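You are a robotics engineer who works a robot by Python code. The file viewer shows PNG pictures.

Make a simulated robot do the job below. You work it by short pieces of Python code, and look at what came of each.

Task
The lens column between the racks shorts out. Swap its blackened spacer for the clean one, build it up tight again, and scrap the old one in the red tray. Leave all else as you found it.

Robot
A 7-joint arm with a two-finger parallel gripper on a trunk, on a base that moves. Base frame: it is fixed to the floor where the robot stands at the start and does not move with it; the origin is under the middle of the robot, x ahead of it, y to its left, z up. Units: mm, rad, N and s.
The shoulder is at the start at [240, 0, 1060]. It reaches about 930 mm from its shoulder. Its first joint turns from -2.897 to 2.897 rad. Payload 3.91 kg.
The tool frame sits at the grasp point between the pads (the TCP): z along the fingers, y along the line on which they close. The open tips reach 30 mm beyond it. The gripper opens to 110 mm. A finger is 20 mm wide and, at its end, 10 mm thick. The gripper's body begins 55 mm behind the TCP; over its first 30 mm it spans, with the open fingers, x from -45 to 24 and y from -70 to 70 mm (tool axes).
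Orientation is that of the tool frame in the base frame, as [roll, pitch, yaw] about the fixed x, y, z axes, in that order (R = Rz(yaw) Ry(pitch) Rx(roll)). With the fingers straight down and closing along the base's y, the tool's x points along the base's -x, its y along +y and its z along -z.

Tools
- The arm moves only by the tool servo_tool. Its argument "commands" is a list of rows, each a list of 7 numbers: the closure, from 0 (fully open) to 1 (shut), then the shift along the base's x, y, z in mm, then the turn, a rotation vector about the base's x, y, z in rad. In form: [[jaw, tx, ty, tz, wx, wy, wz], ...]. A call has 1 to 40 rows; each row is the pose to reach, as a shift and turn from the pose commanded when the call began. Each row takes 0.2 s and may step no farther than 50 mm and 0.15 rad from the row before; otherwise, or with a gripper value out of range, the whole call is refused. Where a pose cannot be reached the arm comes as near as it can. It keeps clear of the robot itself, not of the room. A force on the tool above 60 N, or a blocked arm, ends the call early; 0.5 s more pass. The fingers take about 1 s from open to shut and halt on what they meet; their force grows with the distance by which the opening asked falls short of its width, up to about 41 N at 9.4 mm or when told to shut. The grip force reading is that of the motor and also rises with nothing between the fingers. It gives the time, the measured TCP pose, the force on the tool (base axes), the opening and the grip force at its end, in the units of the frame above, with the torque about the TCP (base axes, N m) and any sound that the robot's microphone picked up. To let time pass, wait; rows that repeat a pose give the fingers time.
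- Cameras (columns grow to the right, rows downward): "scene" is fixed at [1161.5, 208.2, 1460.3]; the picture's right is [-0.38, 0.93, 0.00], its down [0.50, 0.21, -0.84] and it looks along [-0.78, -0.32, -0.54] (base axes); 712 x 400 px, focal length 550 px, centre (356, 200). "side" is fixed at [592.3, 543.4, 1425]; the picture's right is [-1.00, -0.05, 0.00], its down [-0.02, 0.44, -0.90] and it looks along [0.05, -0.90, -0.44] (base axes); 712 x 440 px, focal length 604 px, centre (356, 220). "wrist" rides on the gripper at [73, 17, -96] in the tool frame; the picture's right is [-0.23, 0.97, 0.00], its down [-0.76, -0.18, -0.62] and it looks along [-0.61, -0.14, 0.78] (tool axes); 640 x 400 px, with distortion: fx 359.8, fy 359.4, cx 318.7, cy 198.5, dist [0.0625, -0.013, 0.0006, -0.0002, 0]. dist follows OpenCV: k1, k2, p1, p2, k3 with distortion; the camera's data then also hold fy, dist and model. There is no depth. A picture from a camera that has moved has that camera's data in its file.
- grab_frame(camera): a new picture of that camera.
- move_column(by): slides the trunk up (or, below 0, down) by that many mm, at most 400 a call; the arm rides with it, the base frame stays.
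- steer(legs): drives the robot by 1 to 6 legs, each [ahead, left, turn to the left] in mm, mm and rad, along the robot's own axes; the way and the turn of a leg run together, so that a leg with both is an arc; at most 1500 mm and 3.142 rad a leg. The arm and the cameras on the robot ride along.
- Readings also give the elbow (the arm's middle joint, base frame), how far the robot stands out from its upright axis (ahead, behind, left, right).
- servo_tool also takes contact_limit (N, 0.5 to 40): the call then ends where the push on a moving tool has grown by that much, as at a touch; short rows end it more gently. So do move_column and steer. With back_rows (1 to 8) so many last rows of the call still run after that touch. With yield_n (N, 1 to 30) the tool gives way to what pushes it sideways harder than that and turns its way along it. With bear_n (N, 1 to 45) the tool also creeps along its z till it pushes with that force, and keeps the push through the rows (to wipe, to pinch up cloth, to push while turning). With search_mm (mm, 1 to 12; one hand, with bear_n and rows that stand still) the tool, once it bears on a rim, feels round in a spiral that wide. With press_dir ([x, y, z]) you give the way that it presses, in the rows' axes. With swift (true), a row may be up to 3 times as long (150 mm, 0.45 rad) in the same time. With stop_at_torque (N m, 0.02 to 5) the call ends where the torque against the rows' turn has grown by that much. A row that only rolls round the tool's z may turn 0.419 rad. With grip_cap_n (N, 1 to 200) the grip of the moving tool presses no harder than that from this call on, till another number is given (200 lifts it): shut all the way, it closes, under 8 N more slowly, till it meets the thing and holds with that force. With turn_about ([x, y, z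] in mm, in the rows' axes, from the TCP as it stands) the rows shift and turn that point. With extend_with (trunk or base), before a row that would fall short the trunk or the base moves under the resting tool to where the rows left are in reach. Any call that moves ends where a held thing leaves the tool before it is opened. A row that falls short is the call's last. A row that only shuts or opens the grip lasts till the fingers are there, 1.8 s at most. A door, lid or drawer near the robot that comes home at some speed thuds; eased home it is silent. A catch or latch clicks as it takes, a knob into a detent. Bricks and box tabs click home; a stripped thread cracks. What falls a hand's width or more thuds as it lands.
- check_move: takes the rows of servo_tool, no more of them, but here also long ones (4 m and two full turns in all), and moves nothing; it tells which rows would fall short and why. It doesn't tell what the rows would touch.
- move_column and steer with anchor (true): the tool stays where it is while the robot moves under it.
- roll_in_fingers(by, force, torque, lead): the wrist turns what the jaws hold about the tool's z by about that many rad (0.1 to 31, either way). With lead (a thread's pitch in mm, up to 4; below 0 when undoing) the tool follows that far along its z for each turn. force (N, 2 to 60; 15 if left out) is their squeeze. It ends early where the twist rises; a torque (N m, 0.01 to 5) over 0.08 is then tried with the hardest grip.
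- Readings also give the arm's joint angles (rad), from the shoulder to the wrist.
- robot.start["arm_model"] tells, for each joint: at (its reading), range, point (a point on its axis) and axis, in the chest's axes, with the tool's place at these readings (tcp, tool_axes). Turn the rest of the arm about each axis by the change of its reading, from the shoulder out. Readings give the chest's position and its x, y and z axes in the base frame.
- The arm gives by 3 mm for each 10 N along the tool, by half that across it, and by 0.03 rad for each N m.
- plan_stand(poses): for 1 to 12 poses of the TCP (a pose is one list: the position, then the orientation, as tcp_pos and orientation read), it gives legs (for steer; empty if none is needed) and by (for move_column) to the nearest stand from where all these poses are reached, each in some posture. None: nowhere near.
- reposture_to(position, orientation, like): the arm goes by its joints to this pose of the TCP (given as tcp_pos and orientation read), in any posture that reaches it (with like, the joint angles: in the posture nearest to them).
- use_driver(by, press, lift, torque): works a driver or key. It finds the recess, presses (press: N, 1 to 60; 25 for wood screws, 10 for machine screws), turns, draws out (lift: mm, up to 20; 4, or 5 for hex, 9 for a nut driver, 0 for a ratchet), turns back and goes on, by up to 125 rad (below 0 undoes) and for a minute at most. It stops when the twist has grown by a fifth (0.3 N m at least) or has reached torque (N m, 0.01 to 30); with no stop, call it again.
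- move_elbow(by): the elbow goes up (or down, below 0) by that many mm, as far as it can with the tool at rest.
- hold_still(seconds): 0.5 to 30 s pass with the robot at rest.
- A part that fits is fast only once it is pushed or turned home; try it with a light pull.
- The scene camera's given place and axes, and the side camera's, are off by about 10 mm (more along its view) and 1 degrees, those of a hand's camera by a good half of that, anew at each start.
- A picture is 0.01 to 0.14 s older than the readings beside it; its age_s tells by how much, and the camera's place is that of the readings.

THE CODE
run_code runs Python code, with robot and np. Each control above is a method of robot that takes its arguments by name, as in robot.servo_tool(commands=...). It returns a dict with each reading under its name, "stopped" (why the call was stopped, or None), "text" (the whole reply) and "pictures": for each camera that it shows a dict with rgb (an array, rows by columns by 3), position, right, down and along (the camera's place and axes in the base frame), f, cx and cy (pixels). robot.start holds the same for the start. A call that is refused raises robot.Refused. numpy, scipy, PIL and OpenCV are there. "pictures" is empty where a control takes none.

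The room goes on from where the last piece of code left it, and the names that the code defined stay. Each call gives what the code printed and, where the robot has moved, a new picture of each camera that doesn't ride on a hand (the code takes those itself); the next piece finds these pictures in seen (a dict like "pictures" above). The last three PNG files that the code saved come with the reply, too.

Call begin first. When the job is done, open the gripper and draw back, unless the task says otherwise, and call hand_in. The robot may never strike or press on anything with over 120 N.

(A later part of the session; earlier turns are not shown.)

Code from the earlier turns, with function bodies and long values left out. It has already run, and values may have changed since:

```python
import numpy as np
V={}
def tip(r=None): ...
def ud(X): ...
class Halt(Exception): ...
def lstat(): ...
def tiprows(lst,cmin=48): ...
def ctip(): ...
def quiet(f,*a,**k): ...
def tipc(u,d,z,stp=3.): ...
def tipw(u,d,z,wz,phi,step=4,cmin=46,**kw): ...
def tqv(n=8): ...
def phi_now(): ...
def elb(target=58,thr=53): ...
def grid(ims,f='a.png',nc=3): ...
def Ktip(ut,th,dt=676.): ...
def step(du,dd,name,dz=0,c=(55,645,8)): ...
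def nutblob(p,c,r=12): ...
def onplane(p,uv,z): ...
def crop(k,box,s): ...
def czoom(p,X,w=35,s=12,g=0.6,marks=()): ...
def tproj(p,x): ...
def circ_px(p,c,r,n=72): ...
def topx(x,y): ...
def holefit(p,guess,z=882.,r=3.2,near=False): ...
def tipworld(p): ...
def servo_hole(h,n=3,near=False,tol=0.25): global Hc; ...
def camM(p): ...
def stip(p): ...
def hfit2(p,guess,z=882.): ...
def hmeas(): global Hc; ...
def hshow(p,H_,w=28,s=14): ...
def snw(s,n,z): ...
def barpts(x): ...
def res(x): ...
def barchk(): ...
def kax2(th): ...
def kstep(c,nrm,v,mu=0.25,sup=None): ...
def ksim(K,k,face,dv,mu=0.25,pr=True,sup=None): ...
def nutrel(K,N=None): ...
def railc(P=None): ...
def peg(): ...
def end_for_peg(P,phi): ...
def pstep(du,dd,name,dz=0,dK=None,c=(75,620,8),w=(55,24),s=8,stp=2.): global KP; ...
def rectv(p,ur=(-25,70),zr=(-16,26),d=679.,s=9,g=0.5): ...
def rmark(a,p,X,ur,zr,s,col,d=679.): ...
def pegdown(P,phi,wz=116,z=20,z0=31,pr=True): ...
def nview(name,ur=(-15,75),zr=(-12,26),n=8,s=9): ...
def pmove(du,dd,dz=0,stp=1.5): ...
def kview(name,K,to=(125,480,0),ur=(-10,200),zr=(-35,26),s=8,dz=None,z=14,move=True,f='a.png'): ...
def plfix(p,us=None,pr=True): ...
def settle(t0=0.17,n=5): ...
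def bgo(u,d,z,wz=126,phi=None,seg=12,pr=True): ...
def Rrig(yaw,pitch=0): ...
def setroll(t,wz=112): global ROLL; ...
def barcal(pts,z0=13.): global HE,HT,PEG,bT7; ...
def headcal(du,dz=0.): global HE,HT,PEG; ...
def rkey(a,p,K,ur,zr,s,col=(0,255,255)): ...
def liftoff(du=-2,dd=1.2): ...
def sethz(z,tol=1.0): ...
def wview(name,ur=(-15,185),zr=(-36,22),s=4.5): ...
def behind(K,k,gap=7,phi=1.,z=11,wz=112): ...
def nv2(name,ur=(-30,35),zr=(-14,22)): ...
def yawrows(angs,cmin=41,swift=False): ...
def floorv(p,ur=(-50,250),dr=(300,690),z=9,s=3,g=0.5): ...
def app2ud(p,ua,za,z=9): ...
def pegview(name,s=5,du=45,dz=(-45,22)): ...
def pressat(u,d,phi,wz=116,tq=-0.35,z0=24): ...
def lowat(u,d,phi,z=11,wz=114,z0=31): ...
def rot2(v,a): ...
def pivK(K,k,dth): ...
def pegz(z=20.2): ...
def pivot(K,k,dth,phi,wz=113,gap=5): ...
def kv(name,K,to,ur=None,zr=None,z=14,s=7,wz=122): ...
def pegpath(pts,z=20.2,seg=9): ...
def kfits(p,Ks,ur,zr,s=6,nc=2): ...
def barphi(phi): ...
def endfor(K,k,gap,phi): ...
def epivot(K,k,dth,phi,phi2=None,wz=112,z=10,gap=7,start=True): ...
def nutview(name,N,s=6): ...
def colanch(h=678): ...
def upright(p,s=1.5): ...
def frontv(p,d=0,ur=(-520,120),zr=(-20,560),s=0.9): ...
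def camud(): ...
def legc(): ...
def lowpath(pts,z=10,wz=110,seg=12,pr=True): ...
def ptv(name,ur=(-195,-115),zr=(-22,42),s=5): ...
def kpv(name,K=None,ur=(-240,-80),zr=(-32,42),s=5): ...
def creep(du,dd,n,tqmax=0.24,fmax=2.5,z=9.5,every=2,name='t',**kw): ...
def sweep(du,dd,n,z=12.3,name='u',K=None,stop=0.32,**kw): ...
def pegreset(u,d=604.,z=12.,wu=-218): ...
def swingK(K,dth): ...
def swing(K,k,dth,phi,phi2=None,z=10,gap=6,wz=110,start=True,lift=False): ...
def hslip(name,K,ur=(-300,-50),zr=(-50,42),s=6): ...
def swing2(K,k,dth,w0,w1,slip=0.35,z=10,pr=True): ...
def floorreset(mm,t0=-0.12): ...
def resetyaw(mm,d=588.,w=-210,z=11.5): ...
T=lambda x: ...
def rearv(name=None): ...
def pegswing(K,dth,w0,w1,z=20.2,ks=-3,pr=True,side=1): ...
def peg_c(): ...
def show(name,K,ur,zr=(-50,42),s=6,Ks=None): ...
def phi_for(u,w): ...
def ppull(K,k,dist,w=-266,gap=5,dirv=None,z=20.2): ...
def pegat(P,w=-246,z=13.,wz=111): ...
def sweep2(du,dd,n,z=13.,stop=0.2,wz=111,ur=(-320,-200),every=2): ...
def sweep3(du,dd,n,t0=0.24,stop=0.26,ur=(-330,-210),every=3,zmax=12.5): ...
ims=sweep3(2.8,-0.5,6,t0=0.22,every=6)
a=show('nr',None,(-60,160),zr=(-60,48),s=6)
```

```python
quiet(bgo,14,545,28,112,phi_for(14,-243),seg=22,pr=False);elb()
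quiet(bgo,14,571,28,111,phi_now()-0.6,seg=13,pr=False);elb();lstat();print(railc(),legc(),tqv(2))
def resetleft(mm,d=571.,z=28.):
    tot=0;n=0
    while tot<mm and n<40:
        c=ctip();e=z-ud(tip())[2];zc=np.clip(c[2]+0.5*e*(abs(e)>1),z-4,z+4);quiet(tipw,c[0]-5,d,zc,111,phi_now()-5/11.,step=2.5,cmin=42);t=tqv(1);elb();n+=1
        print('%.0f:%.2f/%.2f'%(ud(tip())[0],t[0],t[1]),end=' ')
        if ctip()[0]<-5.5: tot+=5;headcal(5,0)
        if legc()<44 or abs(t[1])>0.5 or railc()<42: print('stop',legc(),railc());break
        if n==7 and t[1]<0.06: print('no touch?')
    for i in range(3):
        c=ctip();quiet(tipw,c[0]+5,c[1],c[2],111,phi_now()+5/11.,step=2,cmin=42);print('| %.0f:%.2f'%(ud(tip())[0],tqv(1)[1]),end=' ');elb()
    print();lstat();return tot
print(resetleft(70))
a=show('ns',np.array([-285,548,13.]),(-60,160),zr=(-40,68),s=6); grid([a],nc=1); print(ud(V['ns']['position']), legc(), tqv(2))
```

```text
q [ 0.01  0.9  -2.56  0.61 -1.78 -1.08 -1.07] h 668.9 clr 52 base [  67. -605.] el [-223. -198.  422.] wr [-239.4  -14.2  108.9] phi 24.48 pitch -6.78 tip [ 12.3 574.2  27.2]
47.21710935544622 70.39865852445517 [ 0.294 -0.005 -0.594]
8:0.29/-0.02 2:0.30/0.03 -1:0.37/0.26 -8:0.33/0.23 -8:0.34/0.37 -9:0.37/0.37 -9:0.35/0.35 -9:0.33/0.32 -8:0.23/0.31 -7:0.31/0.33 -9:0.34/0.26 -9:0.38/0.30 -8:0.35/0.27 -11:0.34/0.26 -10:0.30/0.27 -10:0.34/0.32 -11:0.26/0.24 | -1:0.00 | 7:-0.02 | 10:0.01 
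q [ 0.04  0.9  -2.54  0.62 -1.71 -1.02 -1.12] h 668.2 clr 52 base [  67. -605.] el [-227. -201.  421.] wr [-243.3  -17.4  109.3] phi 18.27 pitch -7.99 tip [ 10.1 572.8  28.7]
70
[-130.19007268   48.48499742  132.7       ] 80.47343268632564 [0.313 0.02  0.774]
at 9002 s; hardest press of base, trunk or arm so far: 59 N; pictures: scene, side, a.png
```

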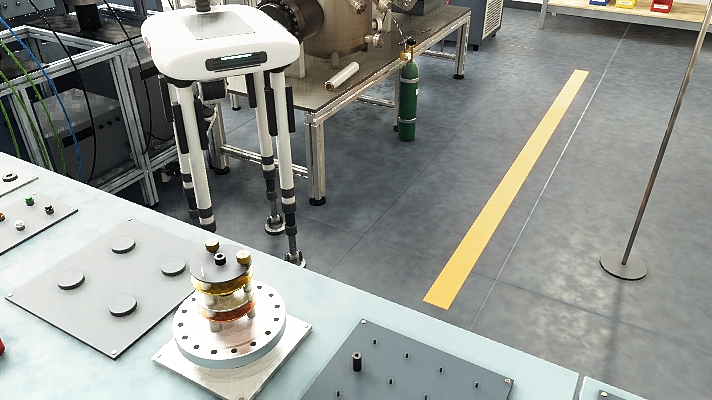

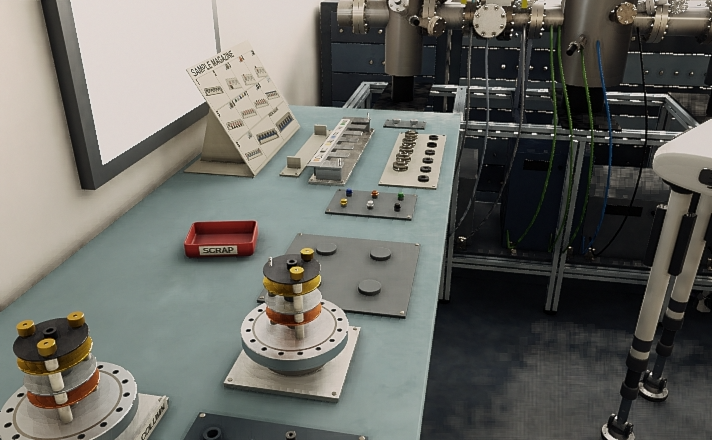

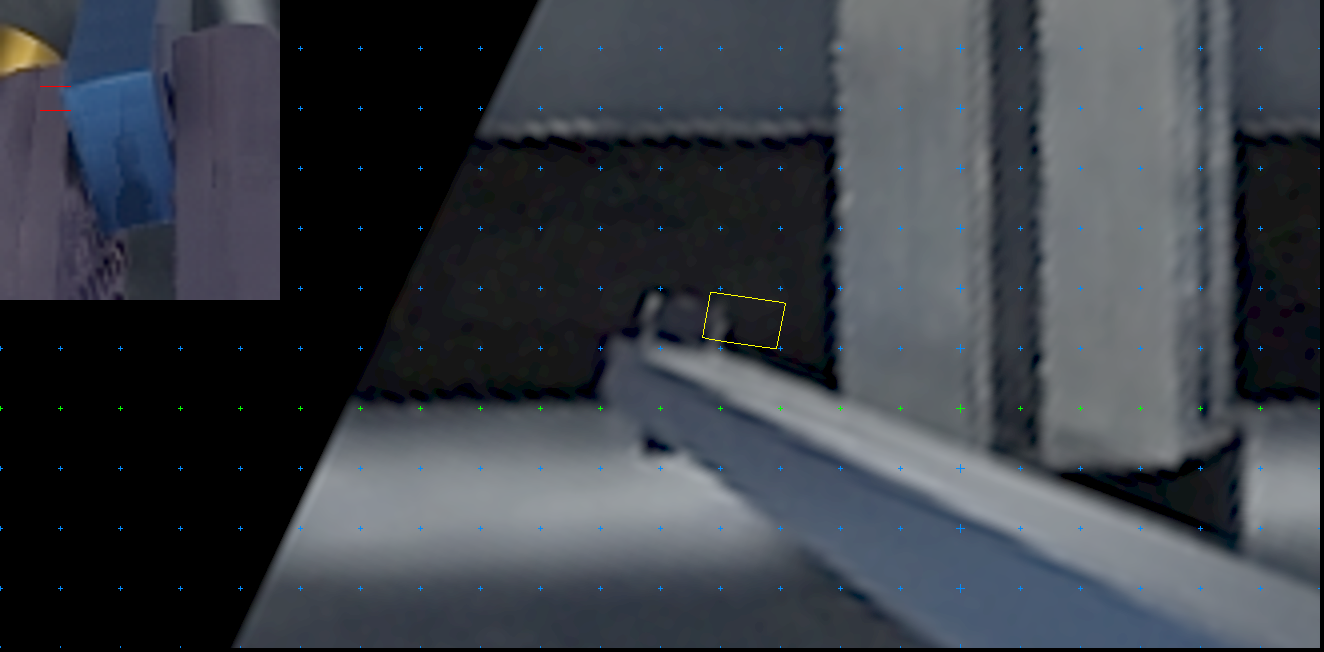

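```python
headcal(8.3,-1)
quiet(bgo,14,528,30,114,phi_now()+0.8,seg=15,pr=False);elb()
for u in (-70,-150,-225):
    quiet(bgo,u,520,31,116,phi_for(u,-243),seg=22,pr=False);elb()
    if legc()<48: raise Halt('leg')
quiet(setroll,5);elb();colanch(676);lstat()
p=kv('nt',np.array([-282,551,10.]),(-228,510,phi_for(-228,-235)),ur=(-380,-170),zr=(-55,45),z=12,wz=118);lstat()
```

```text
q [ 0.51  0.89 -2.48  1.06 -1.54 -0.96 -1.73] h 670.5 clr 47 base [  67. -605.] el [-307. -292.  422.] wr [-241.9 -120.4  108.3] phi -4.38 pitch -6.89 tip [-226.   523.2   33.2]
q [ 0.51  0.89 -2.48  1.06 -1.54 -0.96 -1.73] h 670.5 clr 47 base [  67. -605.] el [-307. -292.  422.] wr [-241.9 -120.4  108.3] phi -4.38 pitch -6.89 tip [-226.   523.2   33.2]
plinth 1.1 from 16 of 16, u -400..-220
cam [-156.8  -22.3  125. ] ur [-380 -170] zr [-55  45] s 7.00
q [ 0.49  0.94 -2.55  1.14 -1.41 -0.97 -1.79] h 667.7 clr 55 base [  67. -605.] el [-315. -283.  431.] wr [-234.7 -127.9  114.6] phi -5.48 pitch -9.42 tip [-230.7  512.    11.1]
at 9058 s; hardest press of base, trunk or arm so far: 59 N; pictures: scene, side, a.png
```

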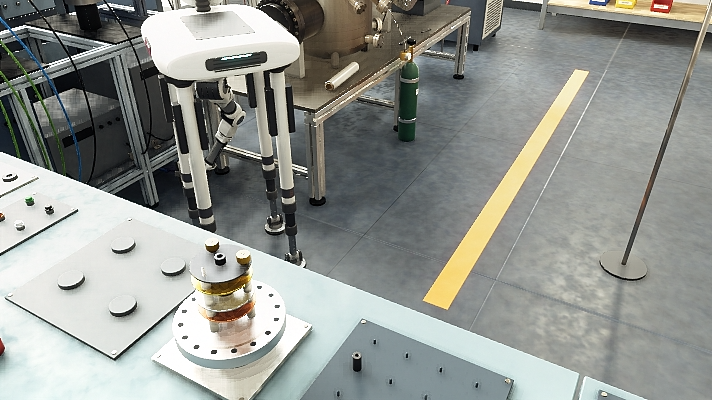

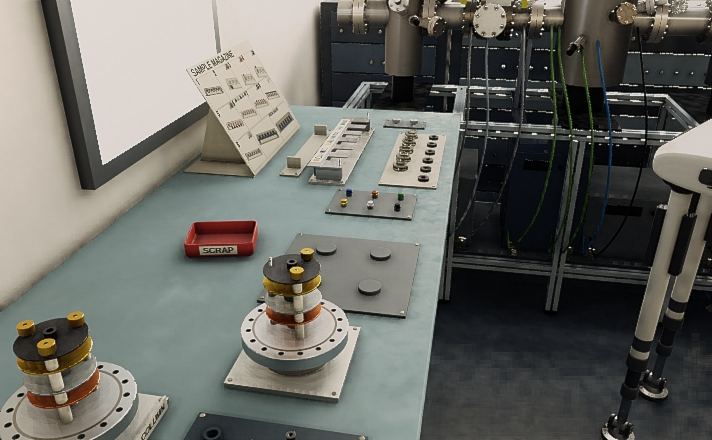

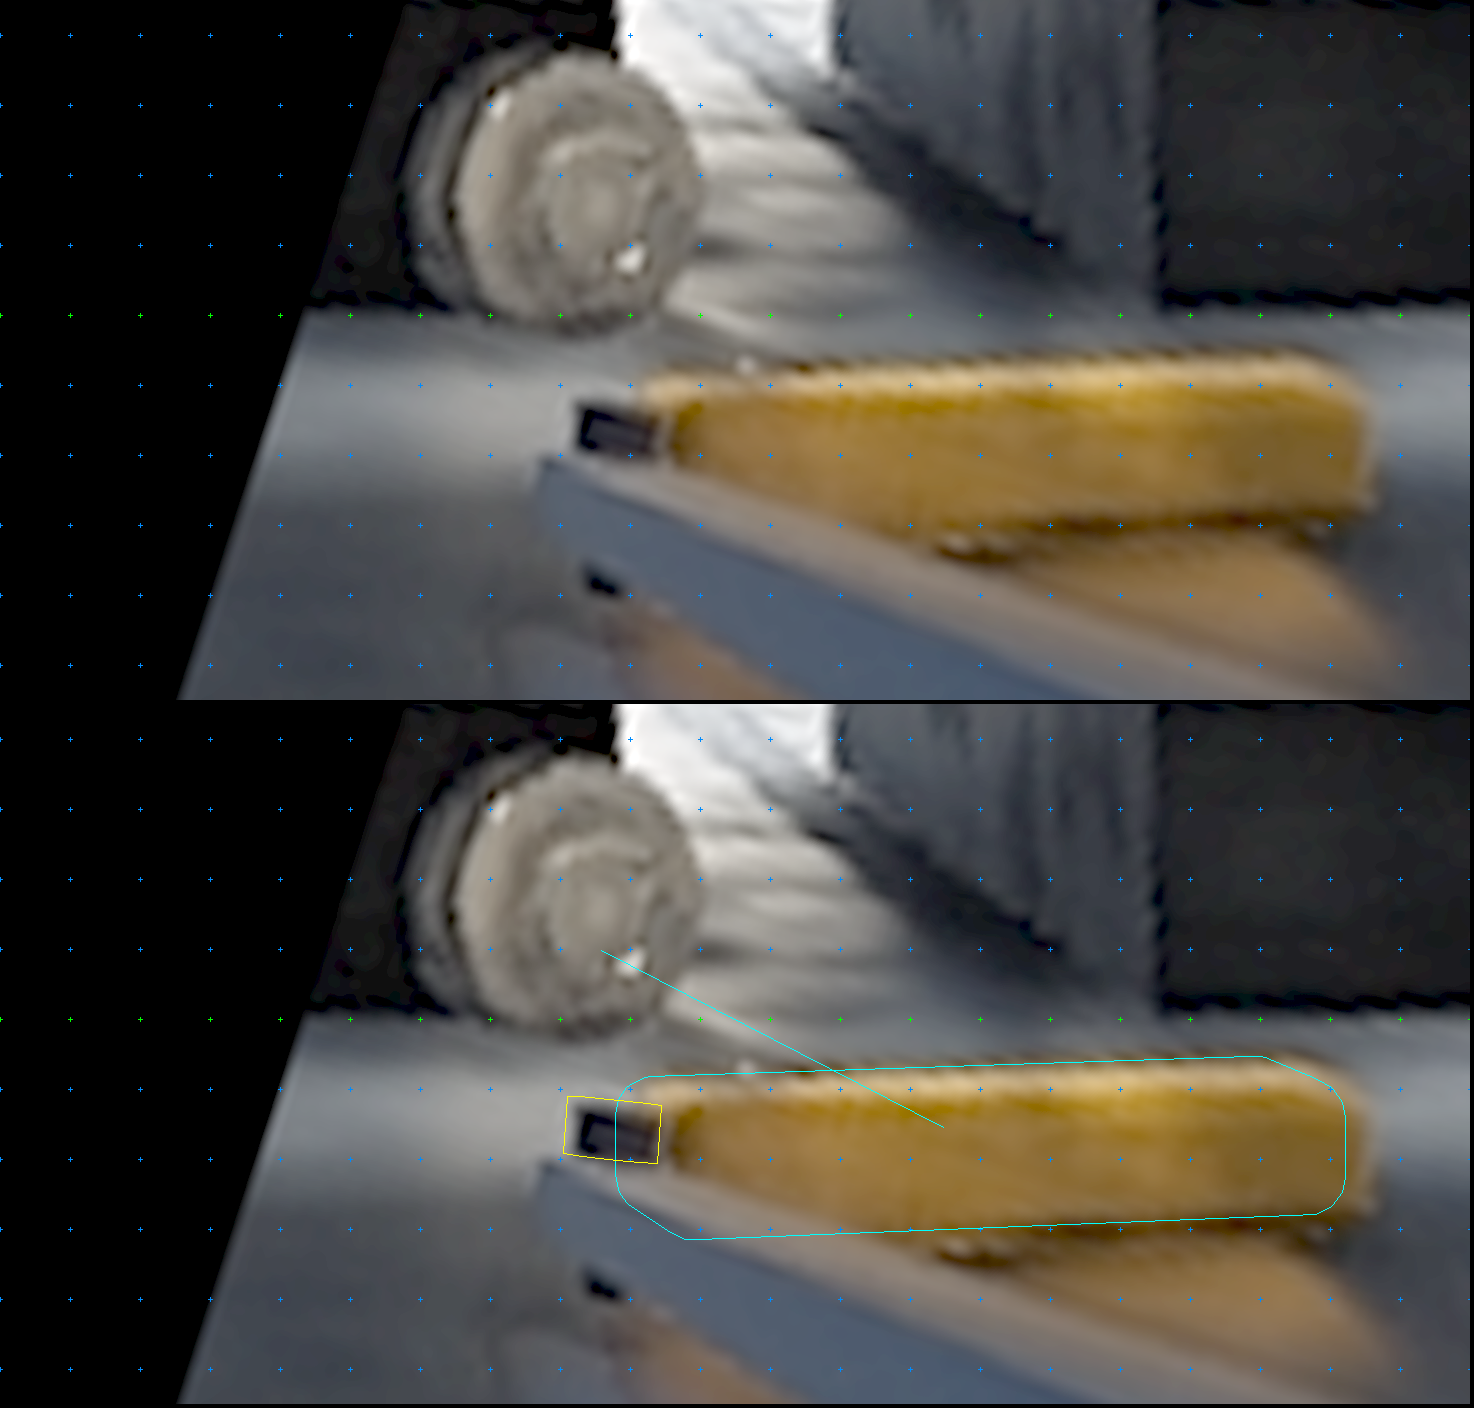

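```python
K=np.array([-283.5,552,9.5])
ppull(K,1,18.5,w=-240,gap=4,z=19.5)
colanch(676)
pegat((-286,607),w=-238,z=9.8,wz=110)
def sweep4(du,dd,n,z=9.5,stop=0.27,wz=110,ur=(-300,-150),every=3,rot=0.9):
    ims=[]
    for i in range(n):
        c=ctip();e=z-ud(tip())[2];zc=np.clip(c[2]+0.4*e*(abs(e)>0.8),z-3,z+2.5);ph=phi_now()+np.degrees(du/630)*rot
        quiet(tipw,c[0]+du,c[1]+dd,zc,wz,ph,step=1.5,cmin=42);t=tqv(2);print('%.0f z%.1f %.2f/%.2f |'%(*ud(tip())[[0,2]],t[0],t[1]),end=' ');elb()
        if railc()<42 or legc()<42: raise Halt('frame')
        if t[0]<0.12: z+=0.5
        if i%every==every-1 or abs(t[1])>stop: ims.append(ptv('s%d'%i,ur=ur,zr=(-35,45),s=4))
        if abs(t[1])>stop: break
    print();return ims
ims=sweep4(3.2,-0.8,12,every=2);grid(ims,nc=3);lstat()
```

```text
peg [-278.7  572.7   19. ] wanted [-279.5  569.6] end z 17.2 [ 0.273 -0.015 -0.456] clr 43 rail 85
end z 20.3 [ 0.305 -0.04  -0.904] peg [-279.3  571.8   22. ]
0.33/0.01/19.4 0.29/-0.04/18.7 0.22/0.01/18.5 0.31/0.00/20.0 
peg [-281.9  550.7   21.5]
q [ 0.3   0.93 -2.52  0.93 -1.28 -1.02 -1.69] h 668.1 clr 56 base [  67. -605.] el [-283. -242.  429.] wr [-243.1  -78.9  109.5] phi -9.23 pitch -6.95 tip [-281.8  563.7   33.7]
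peg [-285.7  610.    23.9] wanted [-286.  607.] end z 22.2 [0.296 0.005 0.165] clr 42 rail 55
end z 10.0 [ 0.336 -0.04  -0.393] peg [-286.2  610.6   11.8]
rail 50
-288 z10.5 0.29/-0.03 | -282 z9.7 0.22/-0.06 | -280 z9.0 0.09/-0.17 | -277 z8.5 0.19/-0.04 | -274 z8.6 0.23/-0.17 | -272 z9.6 0.23/-0.10 | -267 z9.7 0.16/-0.02 | -264 z9.2 0.16/-0.04 | -260 z9.2 0.21/-0.12 | -256 z10.0 0.27/-0.20 | -256 z10.7 0.28/-0.20 | -248 z10.3 0.18/-0.03 | 
q [ 0.08  0.91 -2.54  0.69 -1.19 -0.96 -1.52] h 669.6 clr 54 base [  67. -605.] el [-236. -204.  425.] wr [-238.   -28.8  109.3] phi -6.72 pitch -9.02 tip [-248.1  611.8   10.3]
at 9141 s; hardest press of base, trunk or arm so far: 59 N; pictures: scene, side, a.png
```

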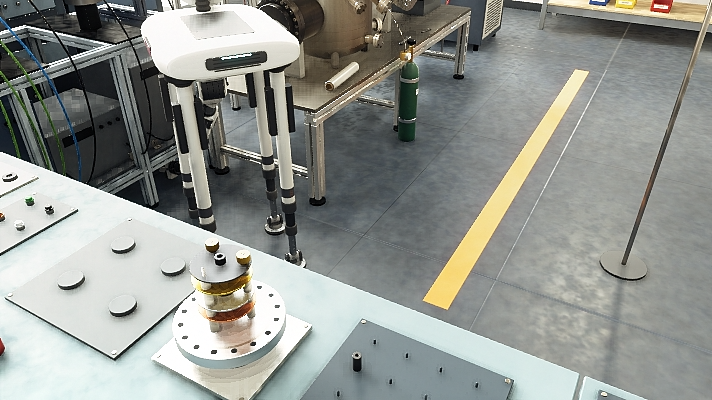

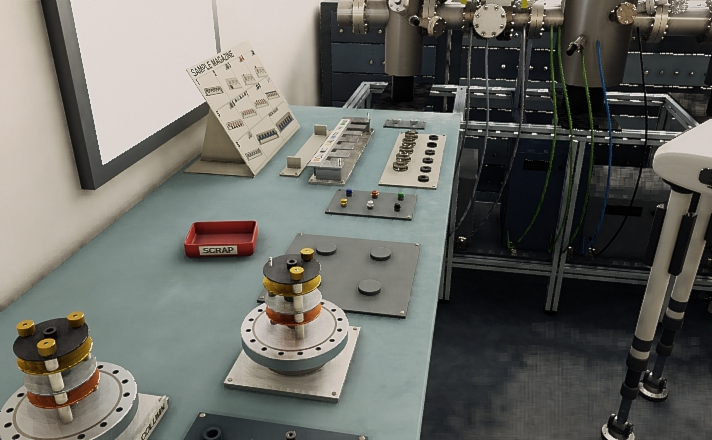

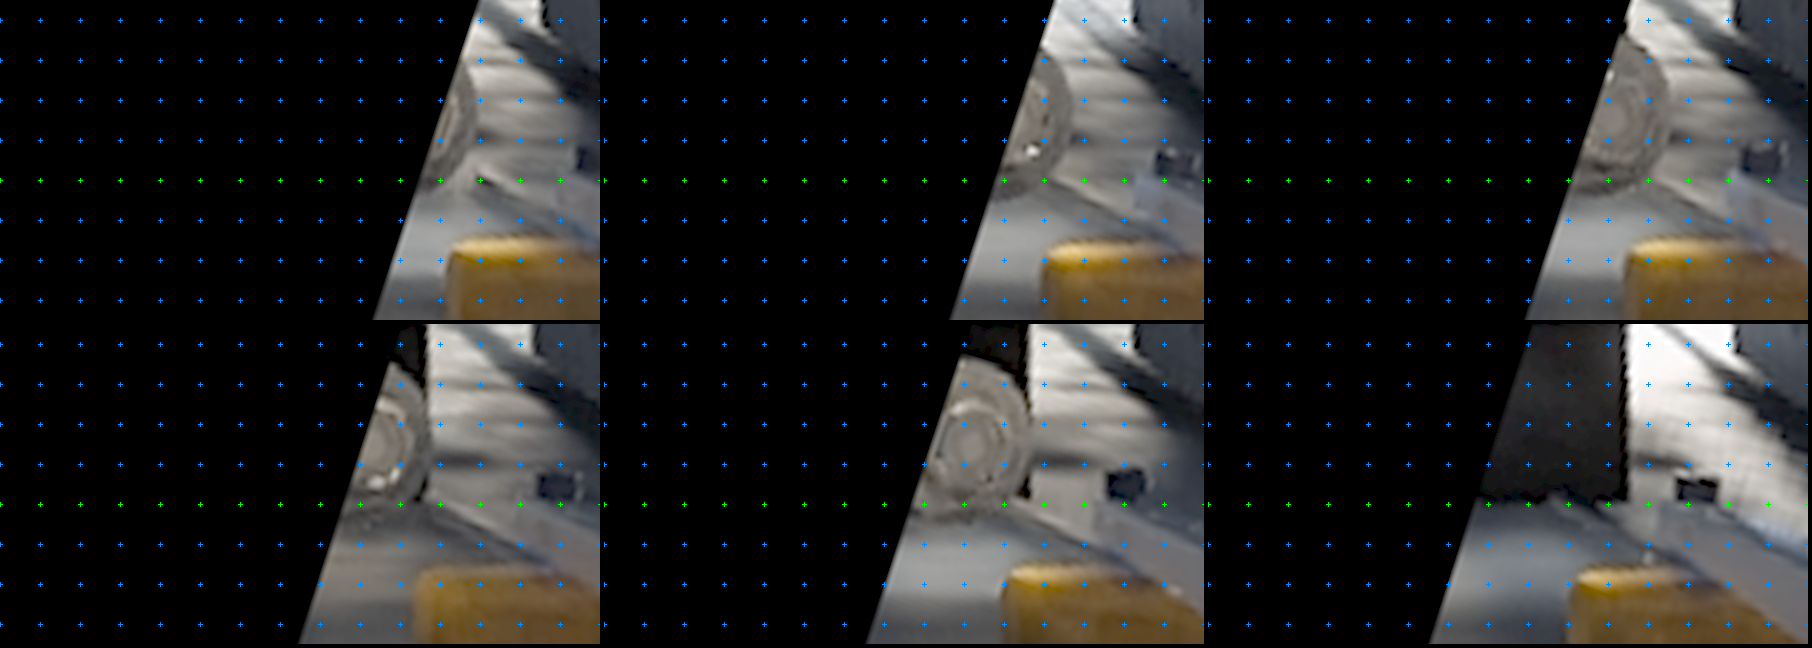

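```python
quiet(tiprows,[(-1.5,0,1),(-3,0,4),(-3,0,9),(-3,0,15),(-3,-2,21),(-3,-2,21)],cmin=40);elb()
p=kv('nu',np.array([-268,538,12.]),(-120,520,phi_for(-120,-235)),ur=(-320,-70),zr=(-55,45),z=12,wz=120); lstat()
```

```text
plinth -0.3 from 41 of 51, u -358..-76
cam [-140.1  -15.3  126.3] ur [-320  -70] zr [-55  45] s 7.00
q [ 0.47  0.92 -2.48  1.09 -1.66 -0.87 -1.66] h 666.8 clr 52 base [  67. -605.] el [-309. -279.  427.] wr [-237.9 -104.3  117.3] phi 4.76 pitch -9.82 tip [-120.4  524.     9.4]
at 9162 s; hardest press of base, trunk or arm so far: 59 N; pictures: scene, side, a.png
```

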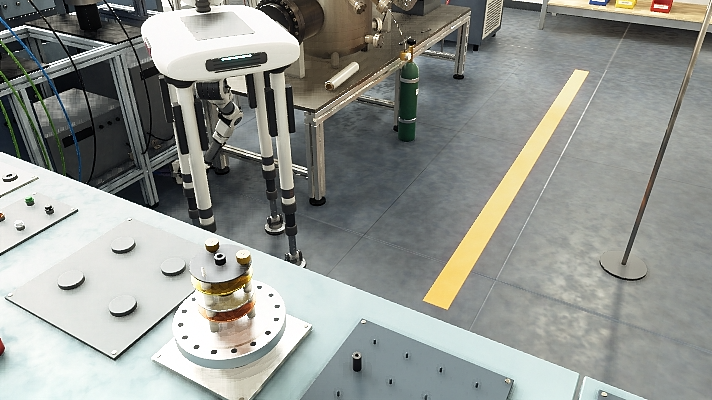

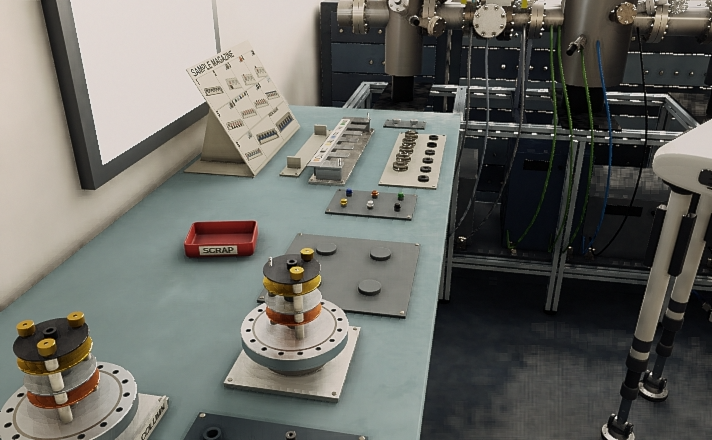

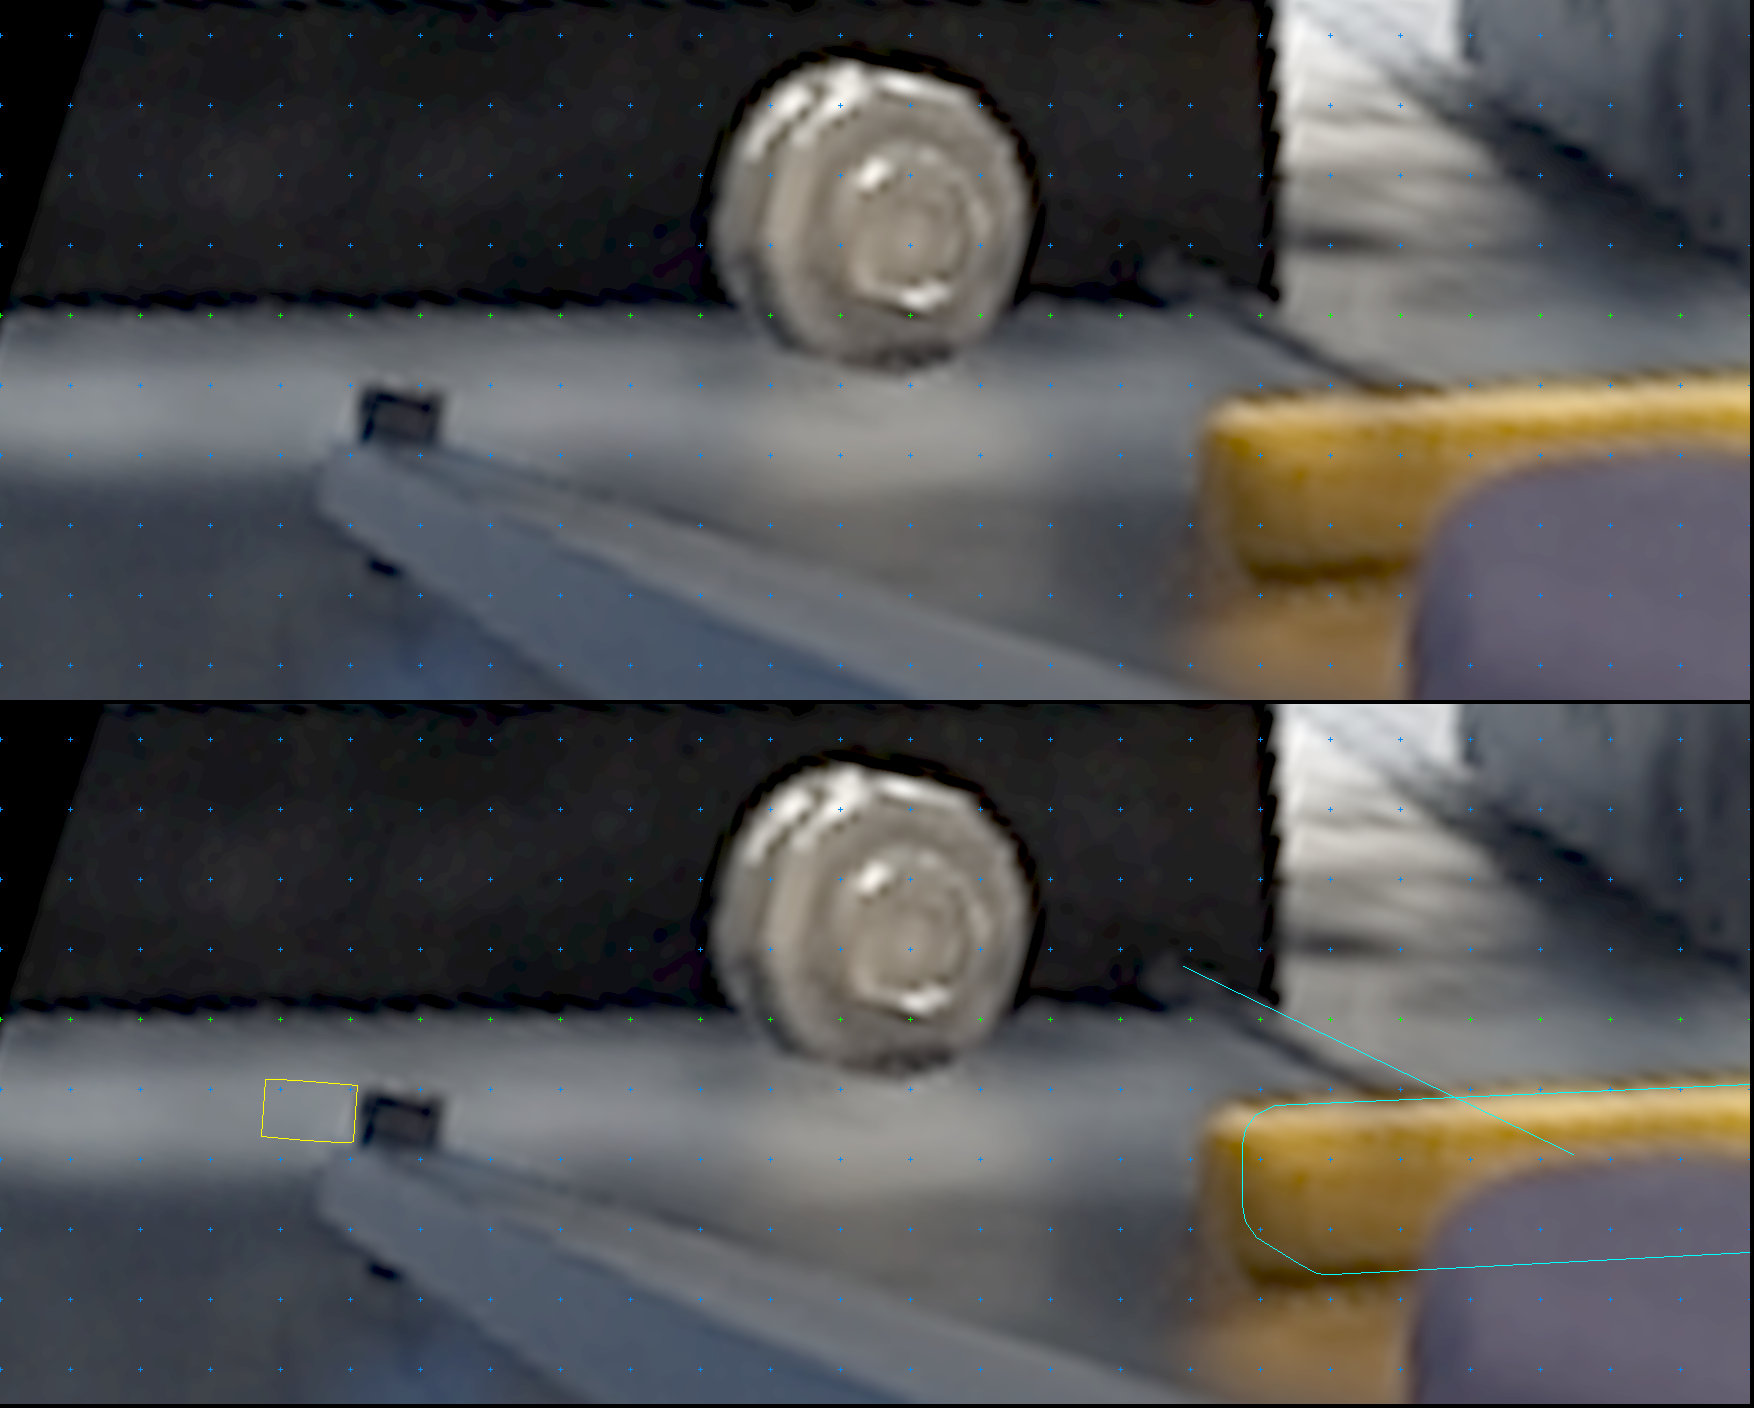

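```python
headcal(-10,-0.5)
K=np.array([-264,539.,11.5]);s,n=kax2(K[2]);P=K[:2]+66*s-11*n
pegat(P,w=-232,z=9.6,wz=110)
def sweep5(th0,th1,n,st=4.,z=9.3,stop=0.3,wz=110,ur=(-280,-100),every=4,w=-232):
    ims=[]
    for i in range(n):
        th=np.radians(th0+(th1-th0)*i/(n-1));du,dd=st*np.cos(th),-st*np.sin(th)
        c=ctip();e=z-ud(tip())[2];zc=np.clip(c[2]+0.4*e*(abs(e)>0.8),z-3,z+2.5);ph=phi_for(c[0]+du,w)
        quiet(tipw,c[0]+du,c[1]+dd,zc,wz,ph,step=2,cmin=42);t=tqv(1);print('%.0f z%.1f %.2f/%.2f |'%(*ud(tip())[[0,2]],t[0],t[1]),end=' ');elb()
        if railc()<42 or legc()<42: raise Halt('frame')
        if t[0]<0.1: z+=0.4
        if i%every==every-1 or abs(t[1])>stop: ims.append(ptv('s%d'%i,ur=ur,zr=(-40,42),s=3.3))
        if abs(t[1])>stop: break
    print();return ims
ims=sweep5(8,38,21,every=4);grid(ims,nc=3);lstat()
```

```text
peg [-259.7  610.2   21.3] wanted [-261.6  605.9] end z 19.6 [0.325 0.    0.02 ] clr 43 rail 54
end z 8.7 [ 0.327 -0.01   0.006] peg [-261.4  609.7   11.1]
rail 52
-257 z8.7 0.26/-0.01 | -256 z9.9 0.31/-0.07 | -252 z9.3 0.27/-0.04 | -248 z11.2 0.28/-0.03 | -243 z6.3 0.19/-0.07 | -240 z8.8 0.26/0.00 | -237 z9.7 0.30/-0.12 | -233 z10.1 0.29/-0.04 | -225 z7.4 0.26/-0.04 | -222 z10.9 0.28/-0.07 | -220 z8.5 0.31/-0.10 | -219 z9.0 0.25/-0.12 | -214 z11.0 0.32/-0.08 | -212 z9.8 0.29/-0.04 | -209 z10.5 0.29/-0.05 | -204 z8.9 0.26/-0.11 | -201 z9.9 0.28/-0.15 | -198 z9.3 0.31/-0.04 | -192 z11.0 0.27/-0.07 | -193 z10.5 0.27/-0.09 | -186 z8.9 0.20/-0.09 | 
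q [ 0.2   0.93 -2.51  0.86 -1.38 -0.95 -1.58] h 663.4 clr 55 base [  67. -605.] el [-266. -220.  426.] wr [-233.1  -49.5  108.3] phi -0.65 pitch -8.92 tip [-185.6  588.4    9.1]
at 9238 s; hardest press of base, trunk or arm so far: 59 N; pictures: scene, side, a.png
```

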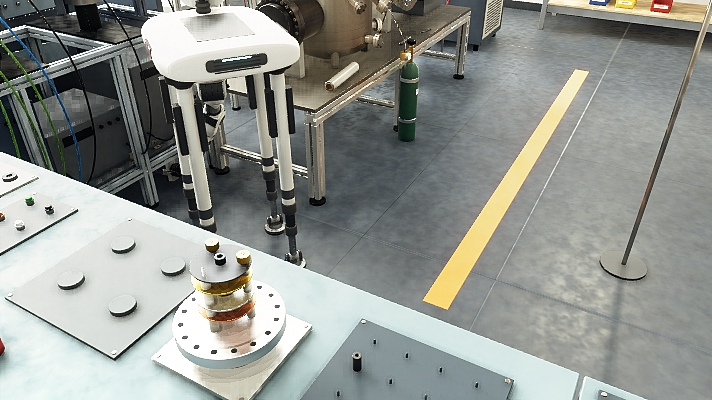

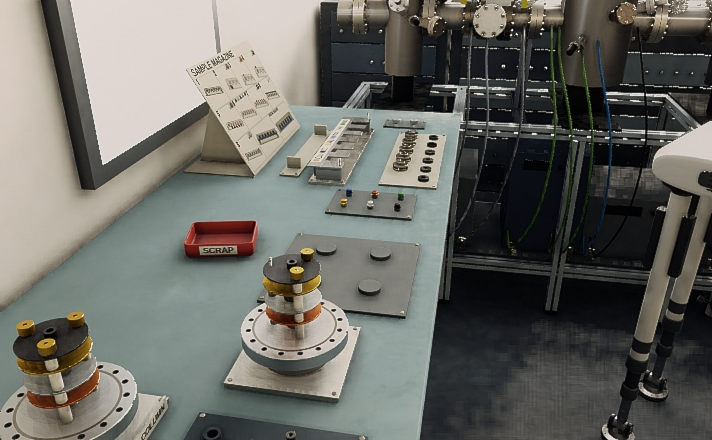

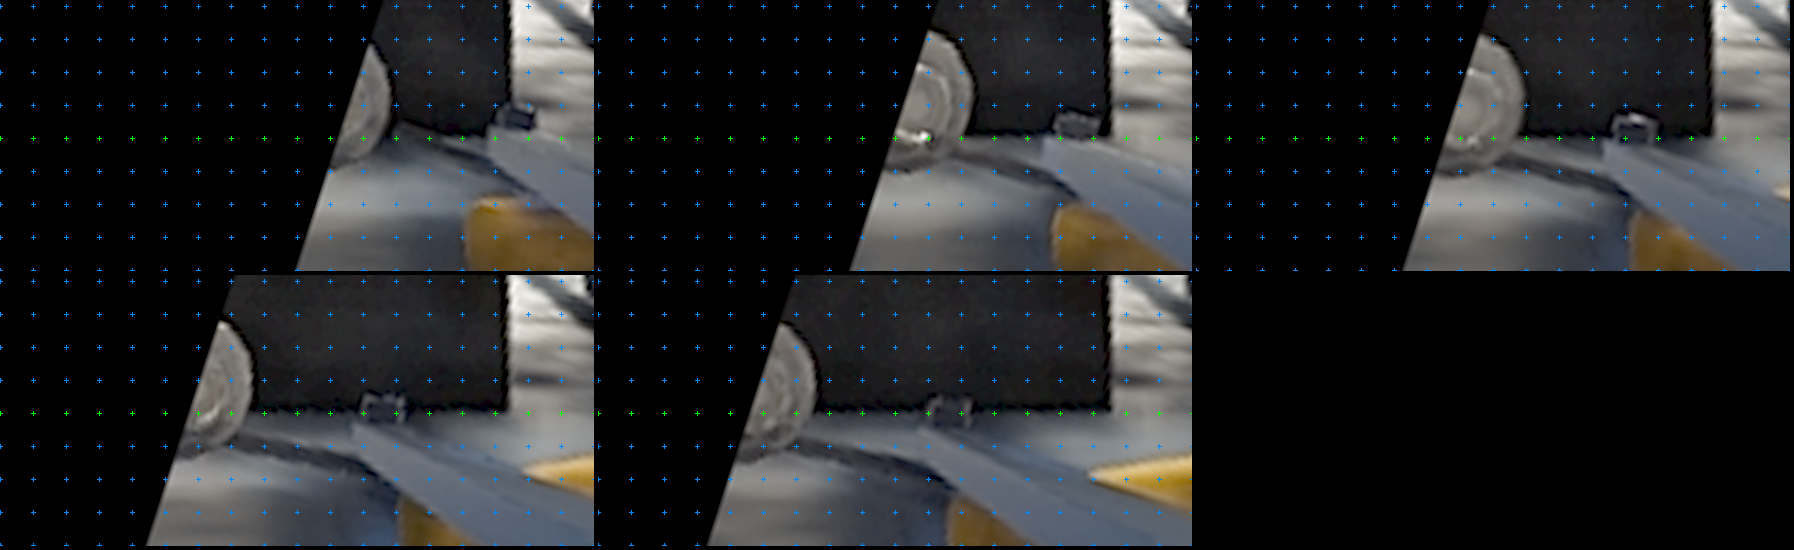

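```python
ims=sweep5(32,42,9,every=9,w=-228)
quiet(tiprows,[(-1.5,1,1),(-3,2,4),(-3,2,9),(-3,2,15),(-3,0,21),(-3,0,21)],cmin=40);elb();colanch(676)
c=ctip();quiet(bgo,c[0],515,31,114,phi_now(),seg=25,pr=False)
p=kv('nv',np.array([-215,520,42.]),(-60,500,phi_for(-60,-225)),ur=(-290,-40),zr=(-65,35),z=12,wz=120); lstat()
```

```text
-183 z8.1 0.23/-0.14 | -180 z8.0 0.26/-0.09 | -179 z8.6 0.27/-0.13 | -174 z9.9 0.29/-0.03 | -172 z9.7 0.25/-0.06 | -169 z9.0 0.26/-0.11 | -163 z9.0 0.26/-0.02 | -163 z10.5 0.27/-0.11 | -159 z10.5 0.29/-0.07 | 
q [ 0.26  0.9  -2.5   0.88 -1.49 -0.98 -1.58] h 675.0 clr 56 base [  67. -605.] el [-271. -238.  429.] wr [-233.2  -72.2  108.7] phi 1.56 pitch -7.09 tip [-161.   566.2   30.1]
plinth -0.7 from 53 of 53, u -253..-49
cam [-119.1  -34.5  127.7] ur [-290  -40] zr [-65  35] s 7.00
q [ 0.48  0.9  -2.48  1.11 -1.77 -0.85 -1.64] h 676.2 clr 53 base [  67. -605.] el [-305. -284.  429.] wr [-224.1 -115.3  119.2] phi 9.85 pitch -9.66 tip [-61.3 502.   11.8]
at 9280 s; hardest press of base, trunk or arm so far: 59 N; pictures: scene, side, a.png
```

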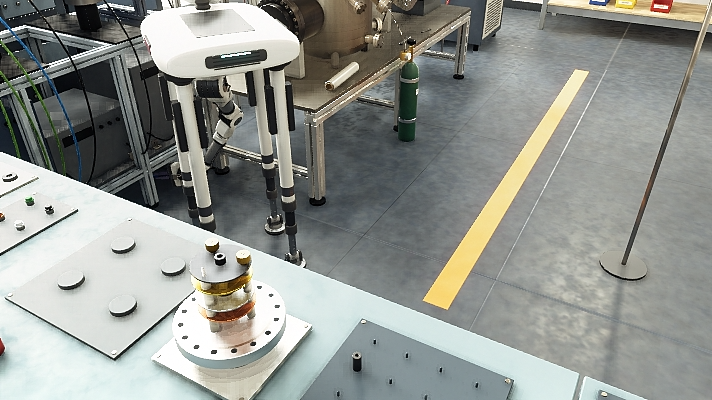

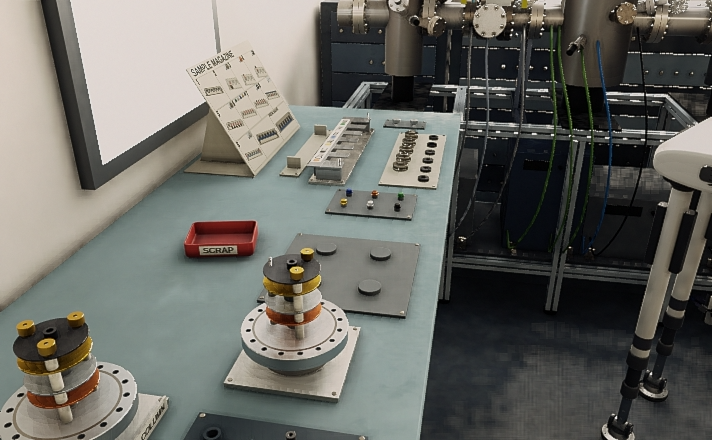

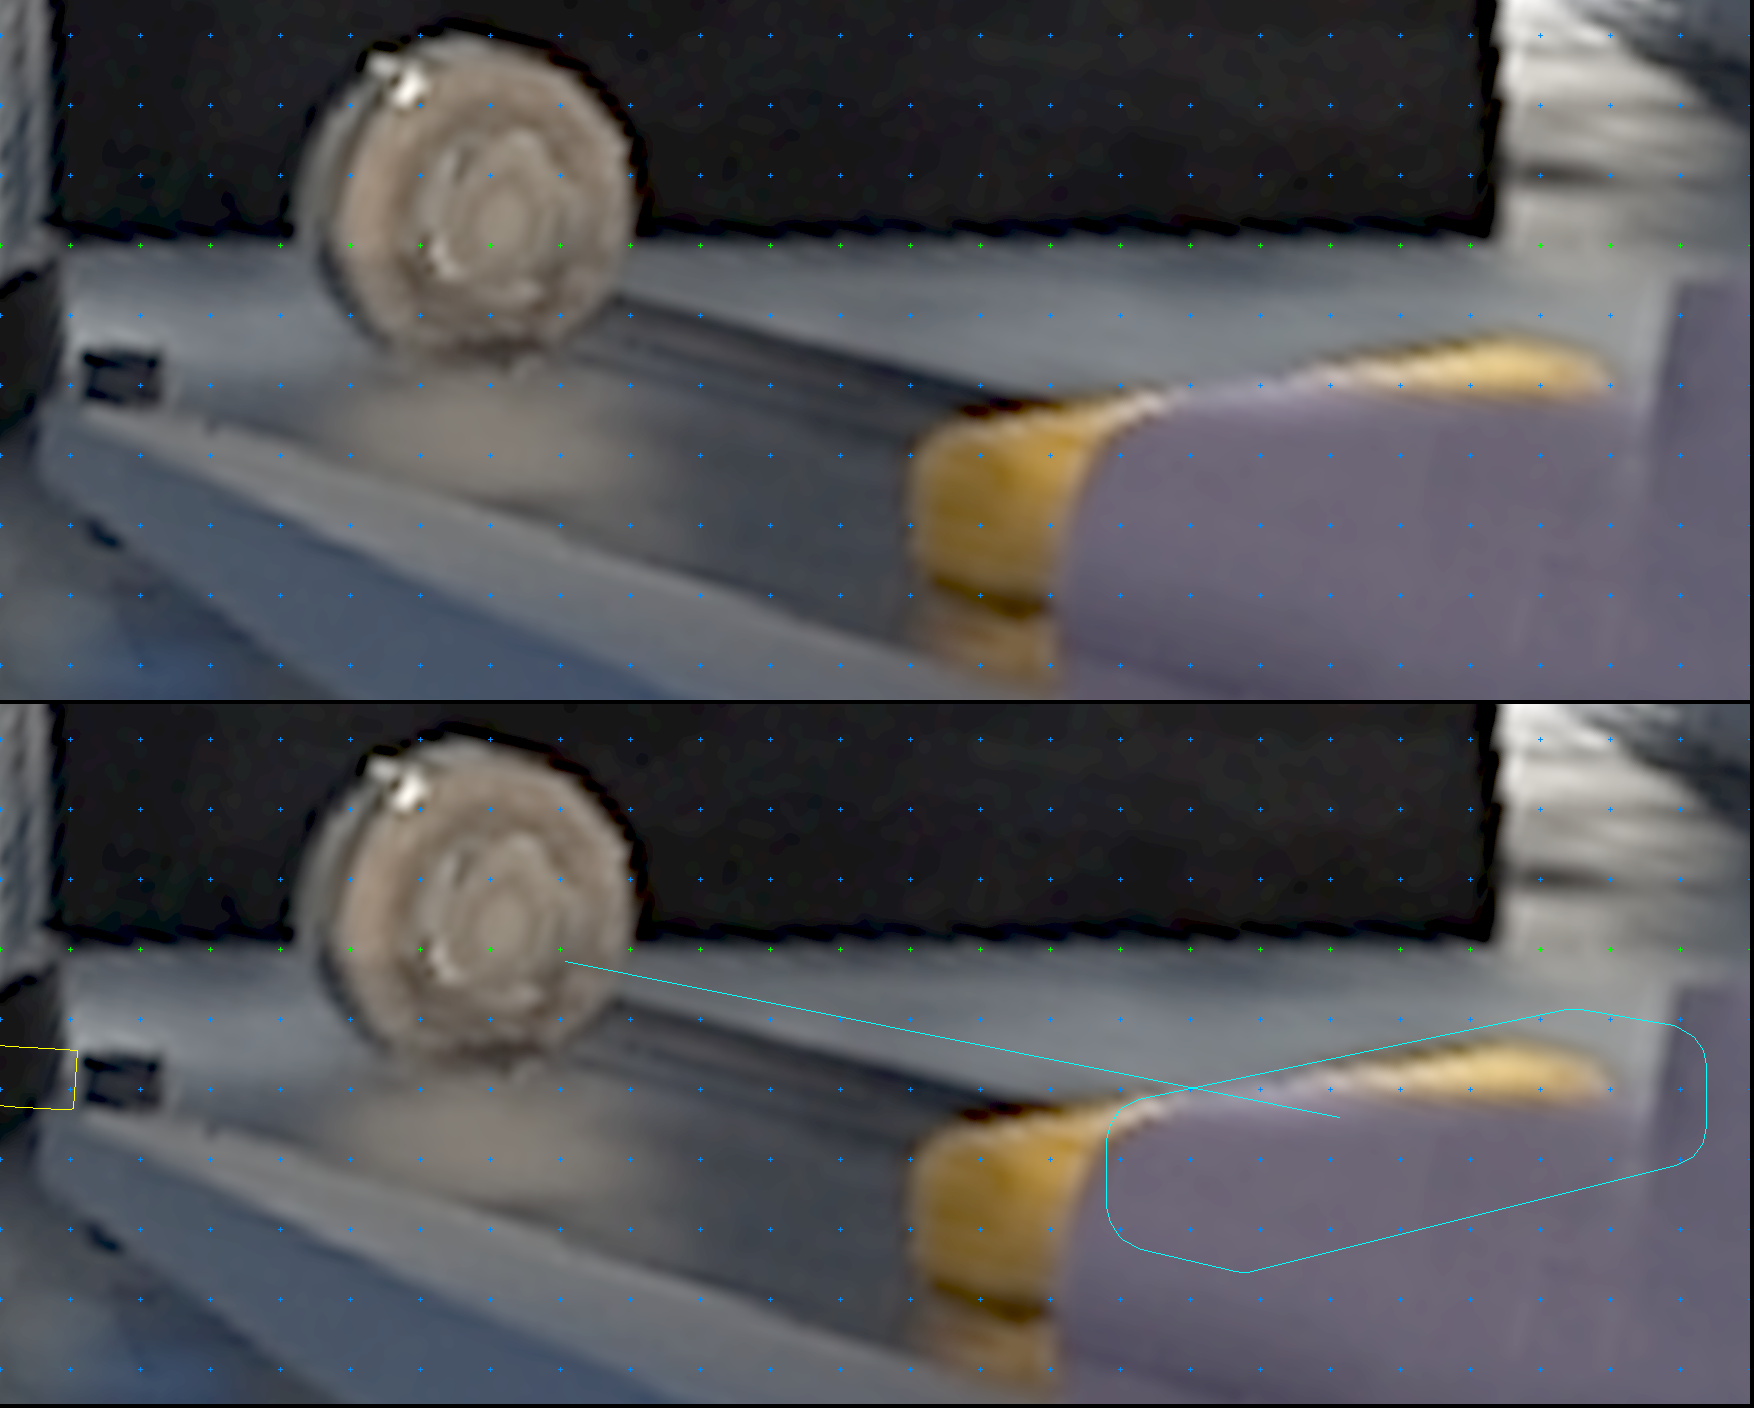

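```python
headcal(-10,0)
def endat(u,d,z,w,wz=111):
    c=ctip();ph=phi_for(u,w)
    if c[2]<29: quiet(tipc,c[0],c[1],31)
    elb();quiet(bgo,u,d,31,wz,ph,seg=22,pr=False);elb();dz=z-ud(tip())[2];quiet(tiprows,[(0,0,dz*(i+1)/4) for i in range(4)]+[(0,0,dz)]*2,cmin=41);elb()
def endpath(pts,z,w,wz=110,seg=4,every=1,view=None):
    ims=[]
    for j,b in enumerate(pts):
        a_=ctip()[:2].copy();b=np.array(b,float);m=max(1,int(np.ceil(np.linalg.norm(b-a_)/seg)))
        for i in range(m):
            x=a_+(b-a_)*(i+1)/m;e=z-ud(tip())[2];zc=np.clip(ctip()[2]+0.4*e*(abs(e)>1),z-3,z+2.5);quiet(tipw,x[0],x[1],zc,wz,phi_for(x[0],w),step=2,cmin=42);t=tqv(1);elb()
            print('%.0f,%.0f %.2f/%.2f|'%(*ud(tip())[:2],t[0],t[1]),end=' ')
            if railc()<42 or legc()<42 or abs(t[1])>0.3: print('stop',railc(),legc());return ims+([view()] if view else [])
        if view: ims.append(view())
    print();return ims
endat(-133,594,19,-222)
vw=lambda: kpv('t',np.array([-199,513,38.]),ur=(-160,-60),zr=(-30,38),s=5.5)
ims=[vw()]+endpath([(-133,608),(-132,614),(-130.5,619),(-128.5,623)],19,-222,view=vw);grid(ims,nc=3);lstat();print(railc())
```

```text
-134,600 0.31/0.01| -134,603 0.36/0.02| -137,607 0.28/0.03| -136,612 0.31/0.01| -135,614 0.30/-0.09| -132,617 0.27/-0.06| -134,620 0.31/0.00| -134,623 0.29/-0.05| -133,625 0.29/-0.05| -129,626 0.26/-0.17| 
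q [ 0.    0.81 -2.34  0.51 -1.61 -0.9  -1.33] h 674.3 clr 42 base [  67. -605.] el [-203. -207.  409.] wr [-221.4   -7.3  106.9] phi 4.28 pitch -7.89 tip [-129.3  626.5   18.4]
45.29555793982437
at 9314 s; hardest press of base, trunk or arm so far: 59 N; pictures: scene, side, a.png
```

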